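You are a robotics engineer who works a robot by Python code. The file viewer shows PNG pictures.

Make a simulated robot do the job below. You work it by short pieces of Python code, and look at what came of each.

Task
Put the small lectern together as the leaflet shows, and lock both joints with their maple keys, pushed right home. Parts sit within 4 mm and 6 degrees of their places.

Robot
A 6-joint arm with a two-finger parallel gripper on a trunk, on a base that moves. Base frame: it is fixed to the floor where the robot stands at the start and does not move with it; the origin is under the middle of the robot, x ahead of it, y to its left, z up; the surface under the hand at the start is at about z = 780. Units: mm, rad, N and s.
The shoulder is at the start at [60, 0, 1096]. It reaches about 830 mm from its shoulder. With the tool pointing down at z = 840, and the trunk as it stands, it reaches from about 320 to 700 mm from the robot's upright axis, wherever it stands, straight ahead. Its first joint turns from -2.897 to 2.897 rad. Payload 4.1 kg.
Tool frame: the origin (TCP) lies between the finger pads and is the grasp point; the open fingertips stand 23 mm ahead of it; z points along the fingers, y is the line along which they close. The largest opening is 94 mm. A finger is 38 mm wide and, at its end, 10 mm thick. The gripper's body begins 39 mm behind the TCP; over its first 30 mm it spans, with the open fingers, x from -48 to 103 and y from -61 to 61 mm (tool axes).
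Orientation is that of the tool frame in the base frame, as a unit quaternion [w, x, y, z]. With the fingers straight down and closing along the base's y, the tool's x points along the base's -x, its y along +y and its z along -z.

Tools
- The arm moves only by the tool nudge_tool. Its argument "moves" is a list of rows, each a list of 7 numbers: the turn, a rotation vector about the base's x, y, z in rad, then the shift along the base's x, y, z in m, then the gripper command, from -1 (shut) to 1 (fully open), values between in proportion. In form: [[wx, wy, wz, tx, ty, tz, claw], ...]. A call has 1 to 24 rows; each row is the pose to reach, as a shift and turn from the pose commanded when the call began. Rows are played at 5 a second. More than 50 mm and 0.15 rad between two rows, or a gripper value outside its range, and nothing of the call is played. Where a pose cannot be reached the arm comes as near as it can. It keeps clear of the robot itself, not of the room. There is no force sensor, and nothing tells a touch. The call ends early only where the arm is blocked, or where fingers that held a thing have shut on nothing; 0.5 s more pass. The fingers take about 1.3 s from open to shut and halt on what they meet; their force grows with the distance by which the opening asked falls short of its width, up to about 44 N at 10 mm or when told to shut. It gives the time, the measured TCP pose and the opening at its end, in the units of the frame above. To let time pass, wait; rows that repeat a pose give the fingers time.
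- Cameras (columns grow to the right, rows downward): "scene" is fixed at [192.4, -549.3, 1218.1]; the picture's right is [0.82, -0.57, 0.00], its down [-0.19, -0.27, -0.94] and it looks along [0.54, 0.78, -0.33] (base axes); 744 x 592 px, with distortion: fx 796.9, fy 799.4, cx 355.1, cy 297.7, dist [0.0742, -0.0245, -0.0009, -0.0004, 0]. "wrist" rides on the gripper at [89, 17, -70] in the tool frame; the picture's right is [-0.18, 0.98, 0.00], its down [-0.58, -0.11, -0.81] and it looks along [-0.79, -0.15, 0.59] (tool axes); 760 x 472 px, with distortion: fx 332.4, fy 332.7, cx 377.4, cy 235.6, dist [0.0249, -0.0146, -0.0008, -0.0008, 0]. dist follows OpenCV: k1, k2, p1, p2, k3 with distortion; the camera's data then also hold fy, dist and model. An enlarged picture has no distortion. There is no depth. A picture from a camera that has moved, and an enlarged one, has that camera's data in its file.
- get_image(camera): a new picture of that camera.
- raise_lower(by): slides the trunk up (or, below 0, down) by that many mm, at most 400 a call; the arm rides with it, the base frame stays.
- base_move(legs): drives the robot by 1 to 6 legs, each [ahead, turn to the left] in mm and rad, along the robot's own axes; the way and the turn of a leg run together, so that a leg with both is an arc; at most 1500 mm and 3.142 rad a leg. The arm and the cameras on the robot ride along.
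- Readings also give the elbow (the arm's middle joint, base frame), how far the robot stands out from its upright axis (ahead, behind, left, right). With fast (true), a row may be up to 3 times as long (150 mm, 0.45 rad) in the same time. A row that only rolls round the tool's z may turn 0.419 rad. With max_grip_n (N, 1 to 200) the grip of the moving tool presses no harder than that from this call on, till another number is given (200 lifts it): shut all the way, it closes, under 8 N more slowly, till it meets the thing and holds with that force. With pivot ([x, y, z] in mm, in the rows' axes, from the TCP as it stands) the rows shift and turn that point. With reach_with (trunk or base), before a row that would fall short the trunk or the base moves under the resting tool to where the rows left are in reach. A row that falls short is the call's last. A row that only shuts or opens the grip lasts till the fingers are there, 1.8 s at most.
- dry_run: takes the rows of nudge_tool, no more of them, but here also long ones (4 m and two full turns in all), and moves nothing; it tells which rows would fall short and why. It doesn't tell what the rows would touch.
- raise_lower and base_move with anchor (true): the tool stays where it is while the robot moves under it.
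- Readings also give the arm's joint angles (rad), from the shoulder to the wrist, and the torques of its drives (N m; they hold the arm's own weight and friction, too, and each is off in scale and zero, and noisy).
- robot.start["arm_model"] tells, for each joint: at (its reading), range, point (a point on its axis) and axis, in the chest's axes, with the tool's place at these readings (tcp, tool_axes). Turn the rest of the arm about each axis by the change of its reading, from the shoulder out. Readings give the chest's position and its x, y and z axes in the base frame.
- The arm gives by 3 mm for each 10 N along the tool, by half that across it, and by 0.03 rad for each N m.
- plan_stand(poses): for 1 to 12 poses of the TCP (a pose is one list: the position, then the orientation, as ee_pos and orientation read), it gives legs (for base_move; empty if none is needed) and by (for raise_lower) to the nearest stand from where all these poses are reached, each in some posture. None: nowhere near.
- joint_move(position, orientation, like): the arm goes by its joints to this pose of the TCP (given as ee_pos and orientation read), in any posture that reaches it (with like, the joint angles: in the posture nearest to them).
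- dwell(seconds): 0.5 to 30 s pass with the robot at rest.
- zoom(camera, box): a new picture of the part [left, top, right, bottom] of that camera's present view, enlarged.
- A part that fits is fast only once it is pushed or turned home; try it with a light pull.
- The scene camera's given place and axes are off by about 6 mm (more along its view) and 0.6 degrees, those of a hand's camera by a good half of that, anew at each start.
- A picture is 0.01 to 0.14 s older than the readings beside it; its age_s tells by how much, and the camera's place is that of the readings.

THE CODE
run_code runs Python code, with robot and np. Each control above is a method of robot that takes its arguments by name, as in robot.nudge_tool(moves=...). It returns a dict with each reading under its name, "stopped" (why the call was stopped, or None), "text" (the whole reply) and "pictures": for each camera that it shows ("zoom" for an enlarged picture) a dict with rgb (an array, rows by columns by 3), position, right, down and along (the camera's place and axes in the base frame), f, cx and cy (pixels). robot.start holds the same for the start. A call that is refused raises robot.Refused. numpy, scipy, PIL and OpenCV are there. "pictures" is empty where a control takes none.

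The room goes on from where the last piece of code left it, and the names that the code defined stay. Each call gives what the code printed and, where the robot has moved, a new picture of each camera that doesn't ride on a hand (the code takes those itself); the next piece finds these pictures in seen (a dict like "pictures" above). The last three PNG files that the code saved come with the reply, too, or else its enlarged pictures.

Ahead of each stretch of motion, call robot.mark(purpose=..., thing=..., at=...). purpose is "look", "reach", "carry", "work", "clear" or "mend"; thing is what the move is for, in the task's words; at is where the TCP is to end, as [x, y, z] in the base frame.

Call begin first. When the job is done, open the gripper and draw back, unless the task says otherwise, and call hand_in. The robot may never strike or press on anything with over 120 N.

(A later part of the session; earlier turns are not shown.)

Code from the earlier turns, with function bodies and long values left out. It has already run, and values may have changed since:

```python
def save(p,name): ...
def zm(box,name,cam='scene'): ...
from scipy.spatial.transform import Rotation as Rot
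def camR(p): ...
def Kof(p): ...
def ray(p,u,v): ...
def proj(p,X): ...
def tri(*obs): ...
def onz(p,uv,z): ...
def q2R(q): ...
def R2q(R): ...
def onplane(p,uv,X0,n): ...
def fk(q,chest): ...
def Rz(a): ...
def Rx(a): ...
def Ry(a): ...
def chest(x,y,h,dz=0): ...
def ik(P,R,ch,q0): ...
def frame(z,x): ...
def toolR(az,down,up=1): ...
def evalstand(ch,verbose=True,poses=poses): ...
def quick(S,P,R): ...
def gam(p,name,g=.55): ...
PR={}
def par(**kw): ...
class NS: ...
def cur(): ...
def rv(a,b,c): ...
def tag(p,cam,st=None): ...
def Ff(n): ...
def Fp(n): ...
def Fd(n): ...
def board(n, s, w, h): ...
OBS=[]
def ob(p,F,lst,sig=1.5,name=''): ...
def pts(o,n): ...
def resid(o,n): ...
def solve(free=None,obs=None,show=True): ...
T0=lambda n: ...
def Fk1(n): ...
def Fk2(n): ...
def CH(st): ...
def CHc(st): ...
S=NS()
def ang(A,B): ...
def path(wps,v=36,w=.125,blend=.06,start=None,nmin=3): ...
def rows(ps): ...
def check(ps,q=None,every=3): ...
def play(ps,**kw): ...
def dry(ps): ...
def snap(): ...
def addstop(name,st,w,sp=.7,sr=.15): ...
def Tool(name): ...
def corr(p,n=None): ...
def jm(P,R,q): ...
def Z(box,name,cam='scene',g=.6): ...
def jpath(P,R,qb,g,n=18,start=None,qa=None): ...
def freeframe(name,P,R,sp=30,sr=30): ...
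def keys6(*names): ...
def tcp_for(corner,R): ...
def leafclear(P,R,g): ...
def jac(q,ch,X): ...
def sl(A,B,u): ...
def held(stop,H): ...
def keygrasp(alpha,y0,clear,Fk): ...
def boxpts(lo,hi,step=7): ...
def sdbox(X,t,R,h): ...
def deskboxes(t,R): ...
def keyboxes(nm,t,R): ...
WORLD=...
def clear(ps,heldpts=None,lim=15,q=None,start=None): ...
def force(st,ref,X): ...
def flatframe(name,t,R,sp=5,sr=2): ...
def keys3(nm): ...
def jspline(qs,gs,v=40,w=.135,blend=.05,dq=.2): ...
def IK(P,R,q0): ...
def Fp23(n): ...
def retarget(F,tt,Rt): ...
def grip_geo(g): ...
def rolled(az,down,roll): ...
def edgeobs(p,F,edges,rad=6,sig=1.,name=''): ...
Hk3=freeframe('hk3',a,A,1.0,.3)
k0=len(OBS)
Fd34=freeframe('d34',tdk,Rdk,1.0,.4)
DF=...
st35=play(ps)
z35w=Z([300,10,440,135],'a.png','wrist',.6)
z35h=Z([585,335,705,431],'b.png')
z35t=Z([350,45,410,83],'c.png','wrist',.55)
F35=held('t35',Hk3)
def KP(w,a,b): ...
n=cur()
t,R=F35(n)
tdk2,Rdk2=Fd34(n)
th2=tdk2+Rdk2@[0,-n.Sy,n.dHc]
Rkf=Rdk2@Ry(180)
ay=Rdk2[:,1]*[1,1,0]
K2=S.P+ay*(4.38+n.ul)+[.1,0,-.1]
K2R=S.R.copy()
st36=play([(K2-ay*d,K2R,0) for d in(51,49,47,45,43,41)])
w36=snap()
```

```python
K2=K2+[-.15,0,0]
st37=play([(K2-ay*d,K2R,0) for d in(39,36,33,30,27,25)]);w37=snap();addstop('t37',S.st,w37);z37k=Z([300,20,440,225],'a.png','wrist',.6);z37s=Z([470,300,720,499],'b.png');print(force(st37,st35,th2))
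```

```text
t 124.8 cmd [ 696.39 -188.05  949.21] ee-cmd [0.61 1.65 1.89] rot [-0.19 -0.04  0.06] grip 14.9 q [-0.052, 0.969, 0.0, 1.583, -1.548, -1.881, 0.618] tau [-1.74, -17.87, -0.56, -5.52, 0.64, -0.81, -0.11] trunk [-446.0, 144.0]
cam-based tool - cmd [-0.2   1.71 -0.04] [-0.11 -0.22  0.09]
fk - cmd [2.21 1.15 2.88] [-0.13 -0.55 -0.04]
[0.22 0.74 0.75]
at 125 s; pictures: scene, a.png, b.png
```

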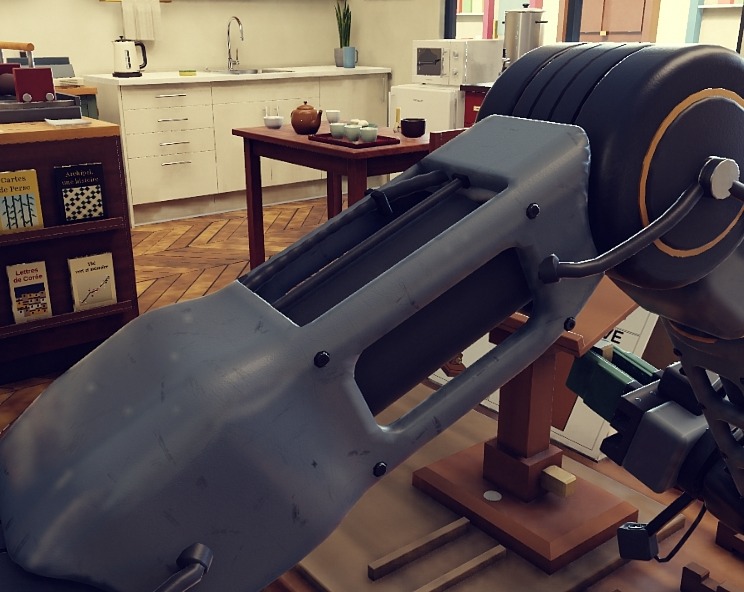

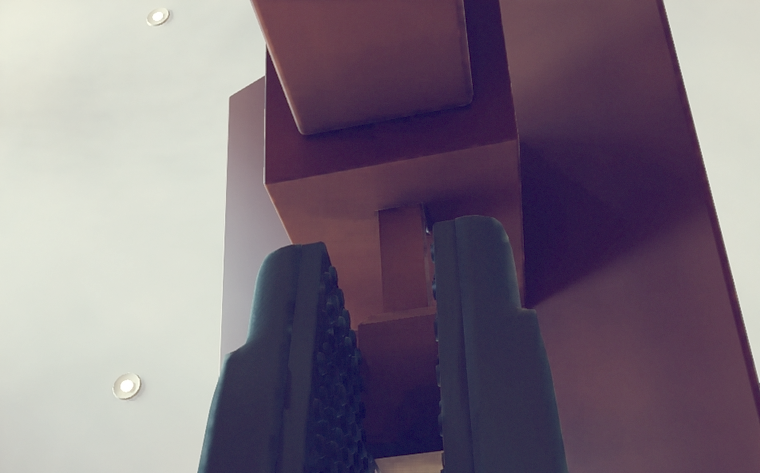

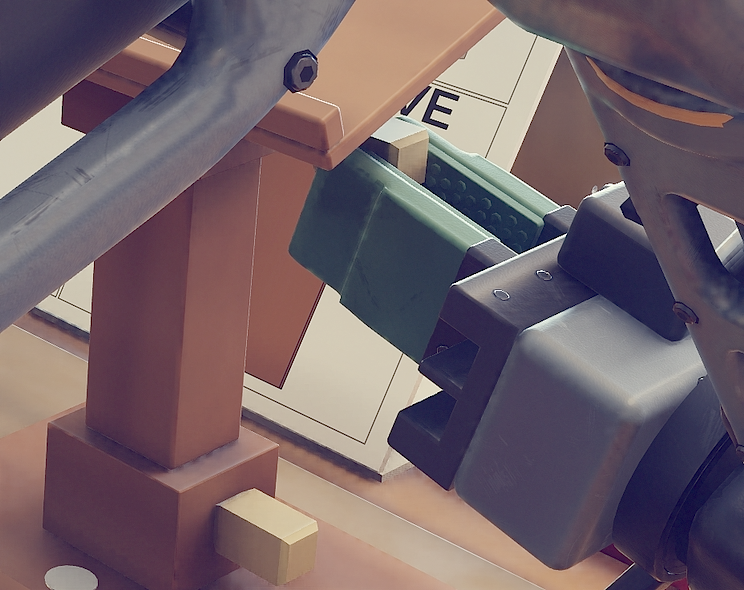

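```python
st38=play([(K2-ay*d,K2R,0) for d in(22,18,14,11,8,5.5,3,1,0,-1)]);w38=snap();addstop('t38',S.st,w38);z38k=Z([300,20,440,225],'a.png','wrist',.5);z38s=Z([470,300,720,499],'b.png');z38h=Z([345,115,445,177],'c.png','wrist',.4);print(force(st38,st37,th2))
```

```text
t 127.0 cmd [ 695.51 -162.06  949.21] ee-cmd [-0.31  0.46  0.89] rot [-0.08 -0.03 -0.06] grip 14.9 q [-0.103, 0.96, 0.0, 1.602, -1.508, -1.854, 0.606] tau [-2.83, -17.67, -0.26, -4.58, 0.38, -0.59, -0.22] trunk [-446.0, 144.0]
cam-based tool - cmd [ 0.4  -0.02  0.31] [ 0.08 -0.26  0.1 ]
fk - cmd [1.69 0.4  3.5 ] [-0.06 -0.58 -0.07]
[ 1.01 -1.87  1.38]
at 127 s; pictures: scene, a.png, b.png, c.png
```

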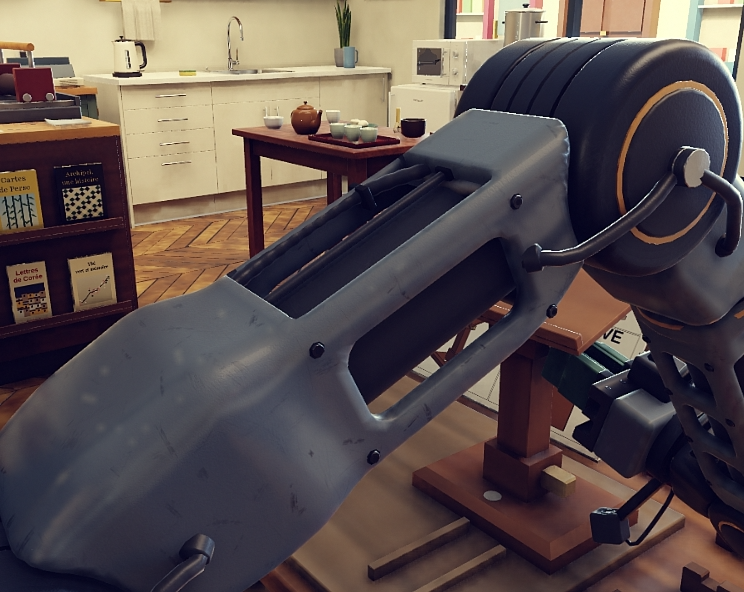

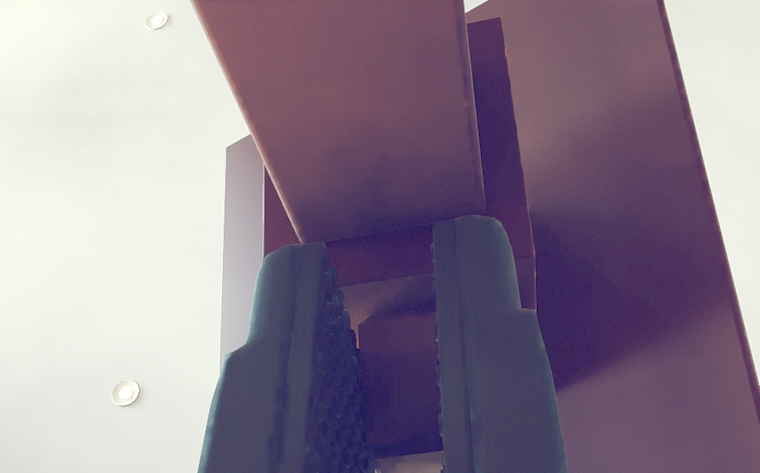

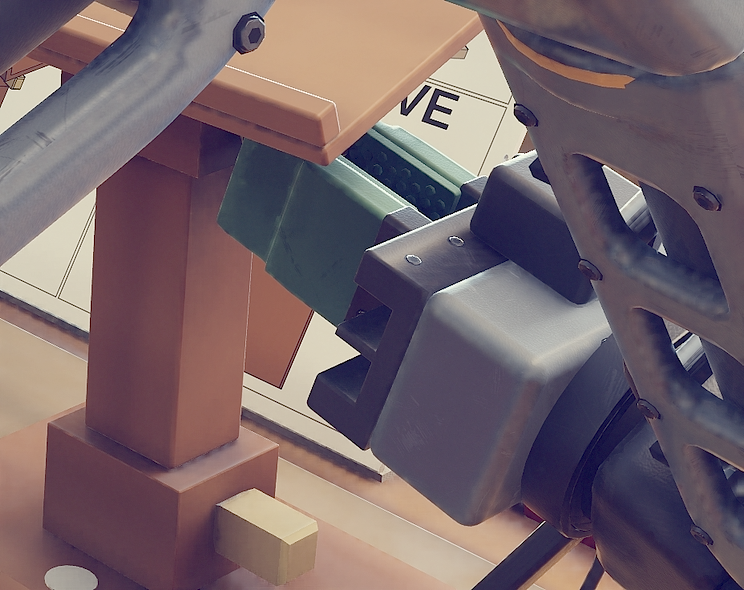

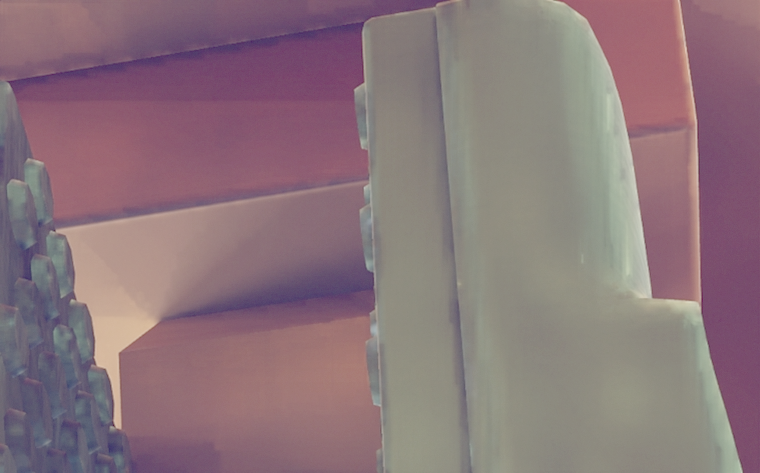

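```python
Pr=S.P.copy();S.hw=0;WORLD.update(keyboxes('k2',th2,Rdk2))
ps=[(Pr,K2R,36)]+path([(Pr-ay*52,K2R,36)],start=(Pr,K2R,36),v=16);clear(ps[1:],lim=16,start=ps[0])
robot.mark(purpose='clear',thing='second maple key',at=list(map(float,ps[-1][0])))
st39=play(ps);w39=snap();addstop('t39',S.st,w39);z39w=Z([300,10,440,135],'a.png','wrist',.55);save(w39,'b.png')
```

```text
5 rows, max step 17.3 0.0 {('fing', 'post'): (11.1, 0), ('fing', 'dsock'): (6.2, 0), ('fing', 'k2h'): (9.9, 0), ('cam', 'others'): (14.8, 4)}
t 129.2 cmd [ 697.26 -214.03  949.21] ee-cmd [ 0.14 -0.07 -0.11] rot [-0.14  0.04 -0.11] grip 36.1 q [0.0, 0.979, 0.0, 1.566, -1.587, -1.911, 0.627] tau [-1.4, -18.15, -0.62, -5.43, 0.53, -0.85, -0.19] trunk [-446.0, 144.0]
cam-based tool - cmd [-0.31  0.17  1.16] [ 0.01 -0.24  0.08]
fk - cmd [0.89 0.88 1.93] [-0.03 -0.48 -0.07]
at 129 s; pictures: scene, a.png, b.png
```

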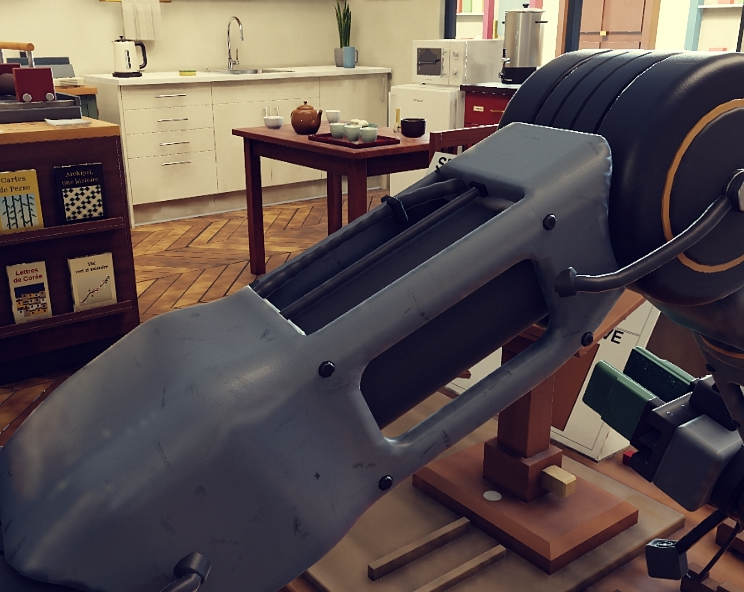

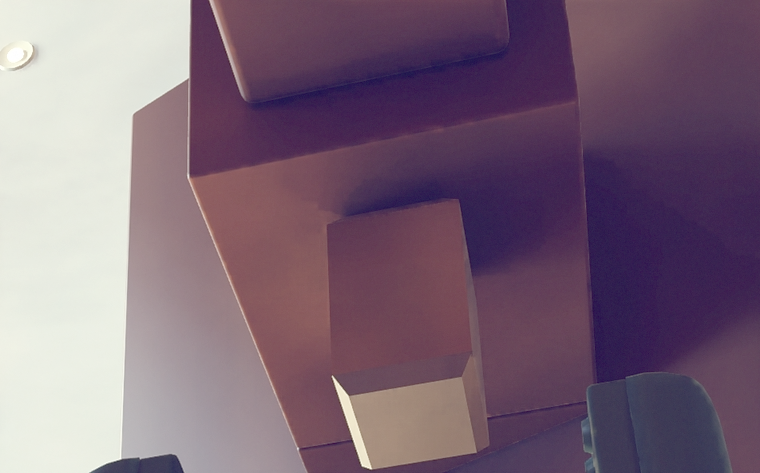

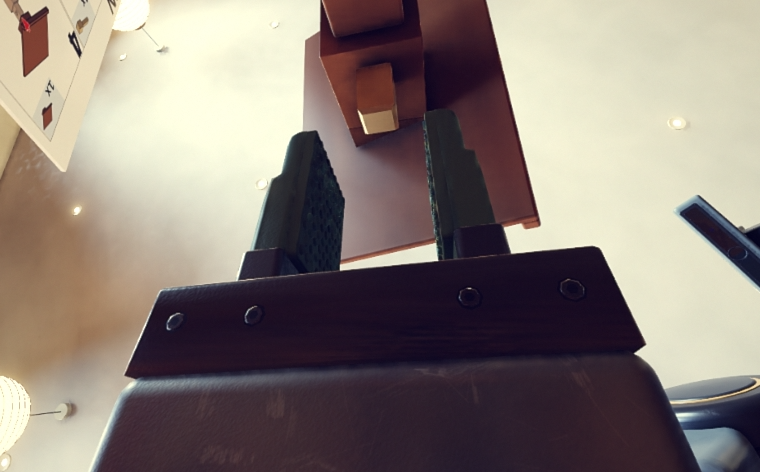

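```python
k1=len(OBS);Kr=freeframe('kr',[0,-n.Sy,n.dHc],np.eye(3),.3,1);par(kr_y=(0,3))
def Fkr(n): t,R=Fd34(n);a,A=Kr(n);return t+R@a,R@A
ob(z39w,Fd34,[(DF[0],(188,178)),(DF[1],(579,99)),(DF[2],(297,448))],1.2,'d39')
ob(z39w,Fkr,[(KP('f',1,-1),(326,224)),(KP('f',-1,-1),(458,199)),(KP('r',1,-1),(332,376)),(KP('r',-1,-1),(472,353)),(KP('rear',1,-1),(349,396)),(KP('rear',-1,-1),(463,377)),(KP('rear',1,1),(372,470)),(KP('rear',-1,1),(477,453))],1.2,'k39')
solve(keys6('t39','kr'),OBS[k1:]);gap=-PR['kr_y'][0];print('gap',gap)
assert gap<1
ps=path([([655,-262,968],rolled(84,-6,180),55),([560,-290,1010],rolled(65,12,180),94)],v=26,w=.1);clear(ps,lim=40);d_=dry(ps);print(d_);assert d_.startswith('every')
robot.mark(purpose='clear',thing='lectern',at=list(map(float,ps[-1][0])))
st40=play(ps);w40=snap();addstop('t40',S.st,w40);save(w40,'a.png');z40f=Z([400,410,660,592],'b.png')
```

```text
t39_x=-0.16(0.2), t39_y=0.35(0.3), t39_z=-0.51(0.3), t39_a=0.03(0.1), t39_b=-0.00(0.1), t39_c=0.02(0.1), kr_x=0.14(0.1), kr_y=0.35(0.3), kr_z=-0.12(0.3), kr_a=0.52(0.4), kr_b=0.17(0.4), kr_c=-0.13(0.3)
d39 0.6/1.1 | k39 0.5/0.8
gap -0.34695329045007434
10 rows, max step 23.1 0.089 {('fing', 'dboard'): (13.3, 2), ('fing', 'dledge'): (18.1, 2), ('fing', 'k2h'): (32.9, 0), ('cam', 'table'): (38.0, 0), ('cam', 'others'): (15.4, 0), ('stalk', 'others'): (26.2, 0), ('wrist', 'others'): (37.8, 0)}
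every row is in reach
t 131.5 cmd [ 560. -290. 1010.] ee-cmd [ 0.6 -0.1  1.1] rot [ 0.19  0.06 -0.05] grip 92.6 q [0.323, 0.216, 0.0, 2.363, -1.735, -1.428, 0.569] tau [-1.94, -9.77, -0.12, -5.17, 0.48, -0.92, -0.21] trunk [-446.0, 144.0]
cam-based tool - cmd [-1.83  0.34  0.79] [ 0.15 -0.05  0.22]
fk - cmd [0.16 0.94 1.51] [ 0.11 -0.56  0.03]
at 132 s; pictures: scene, a.png, b.png
```

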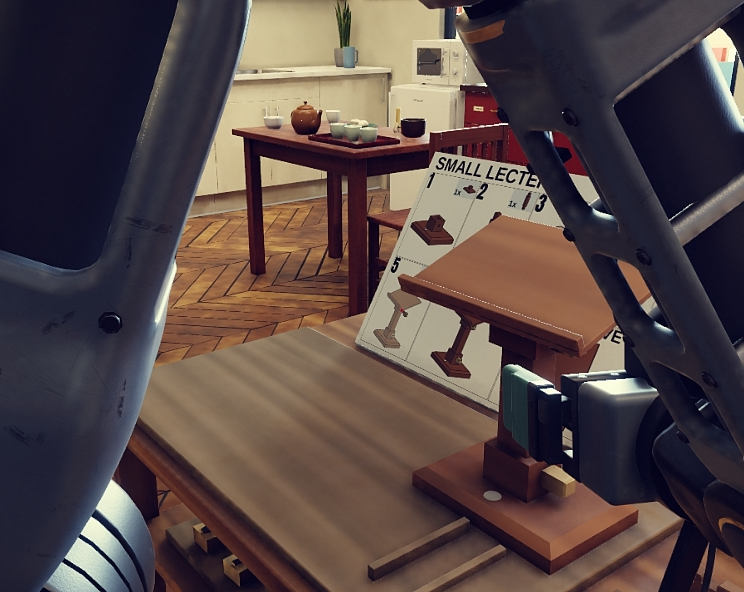

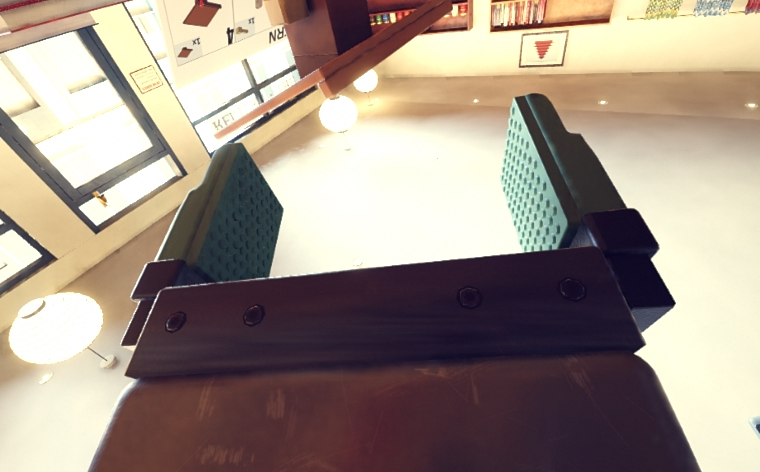

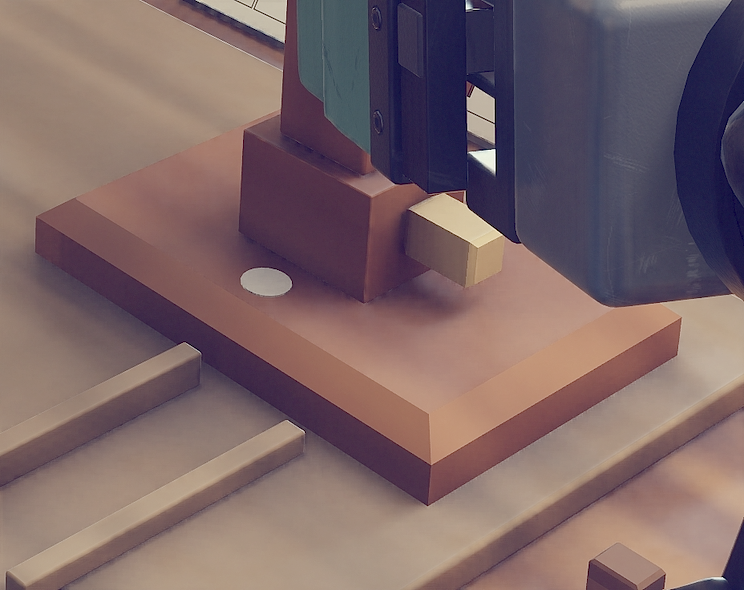

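Request:
hand_in()

```text
Handed in.
```

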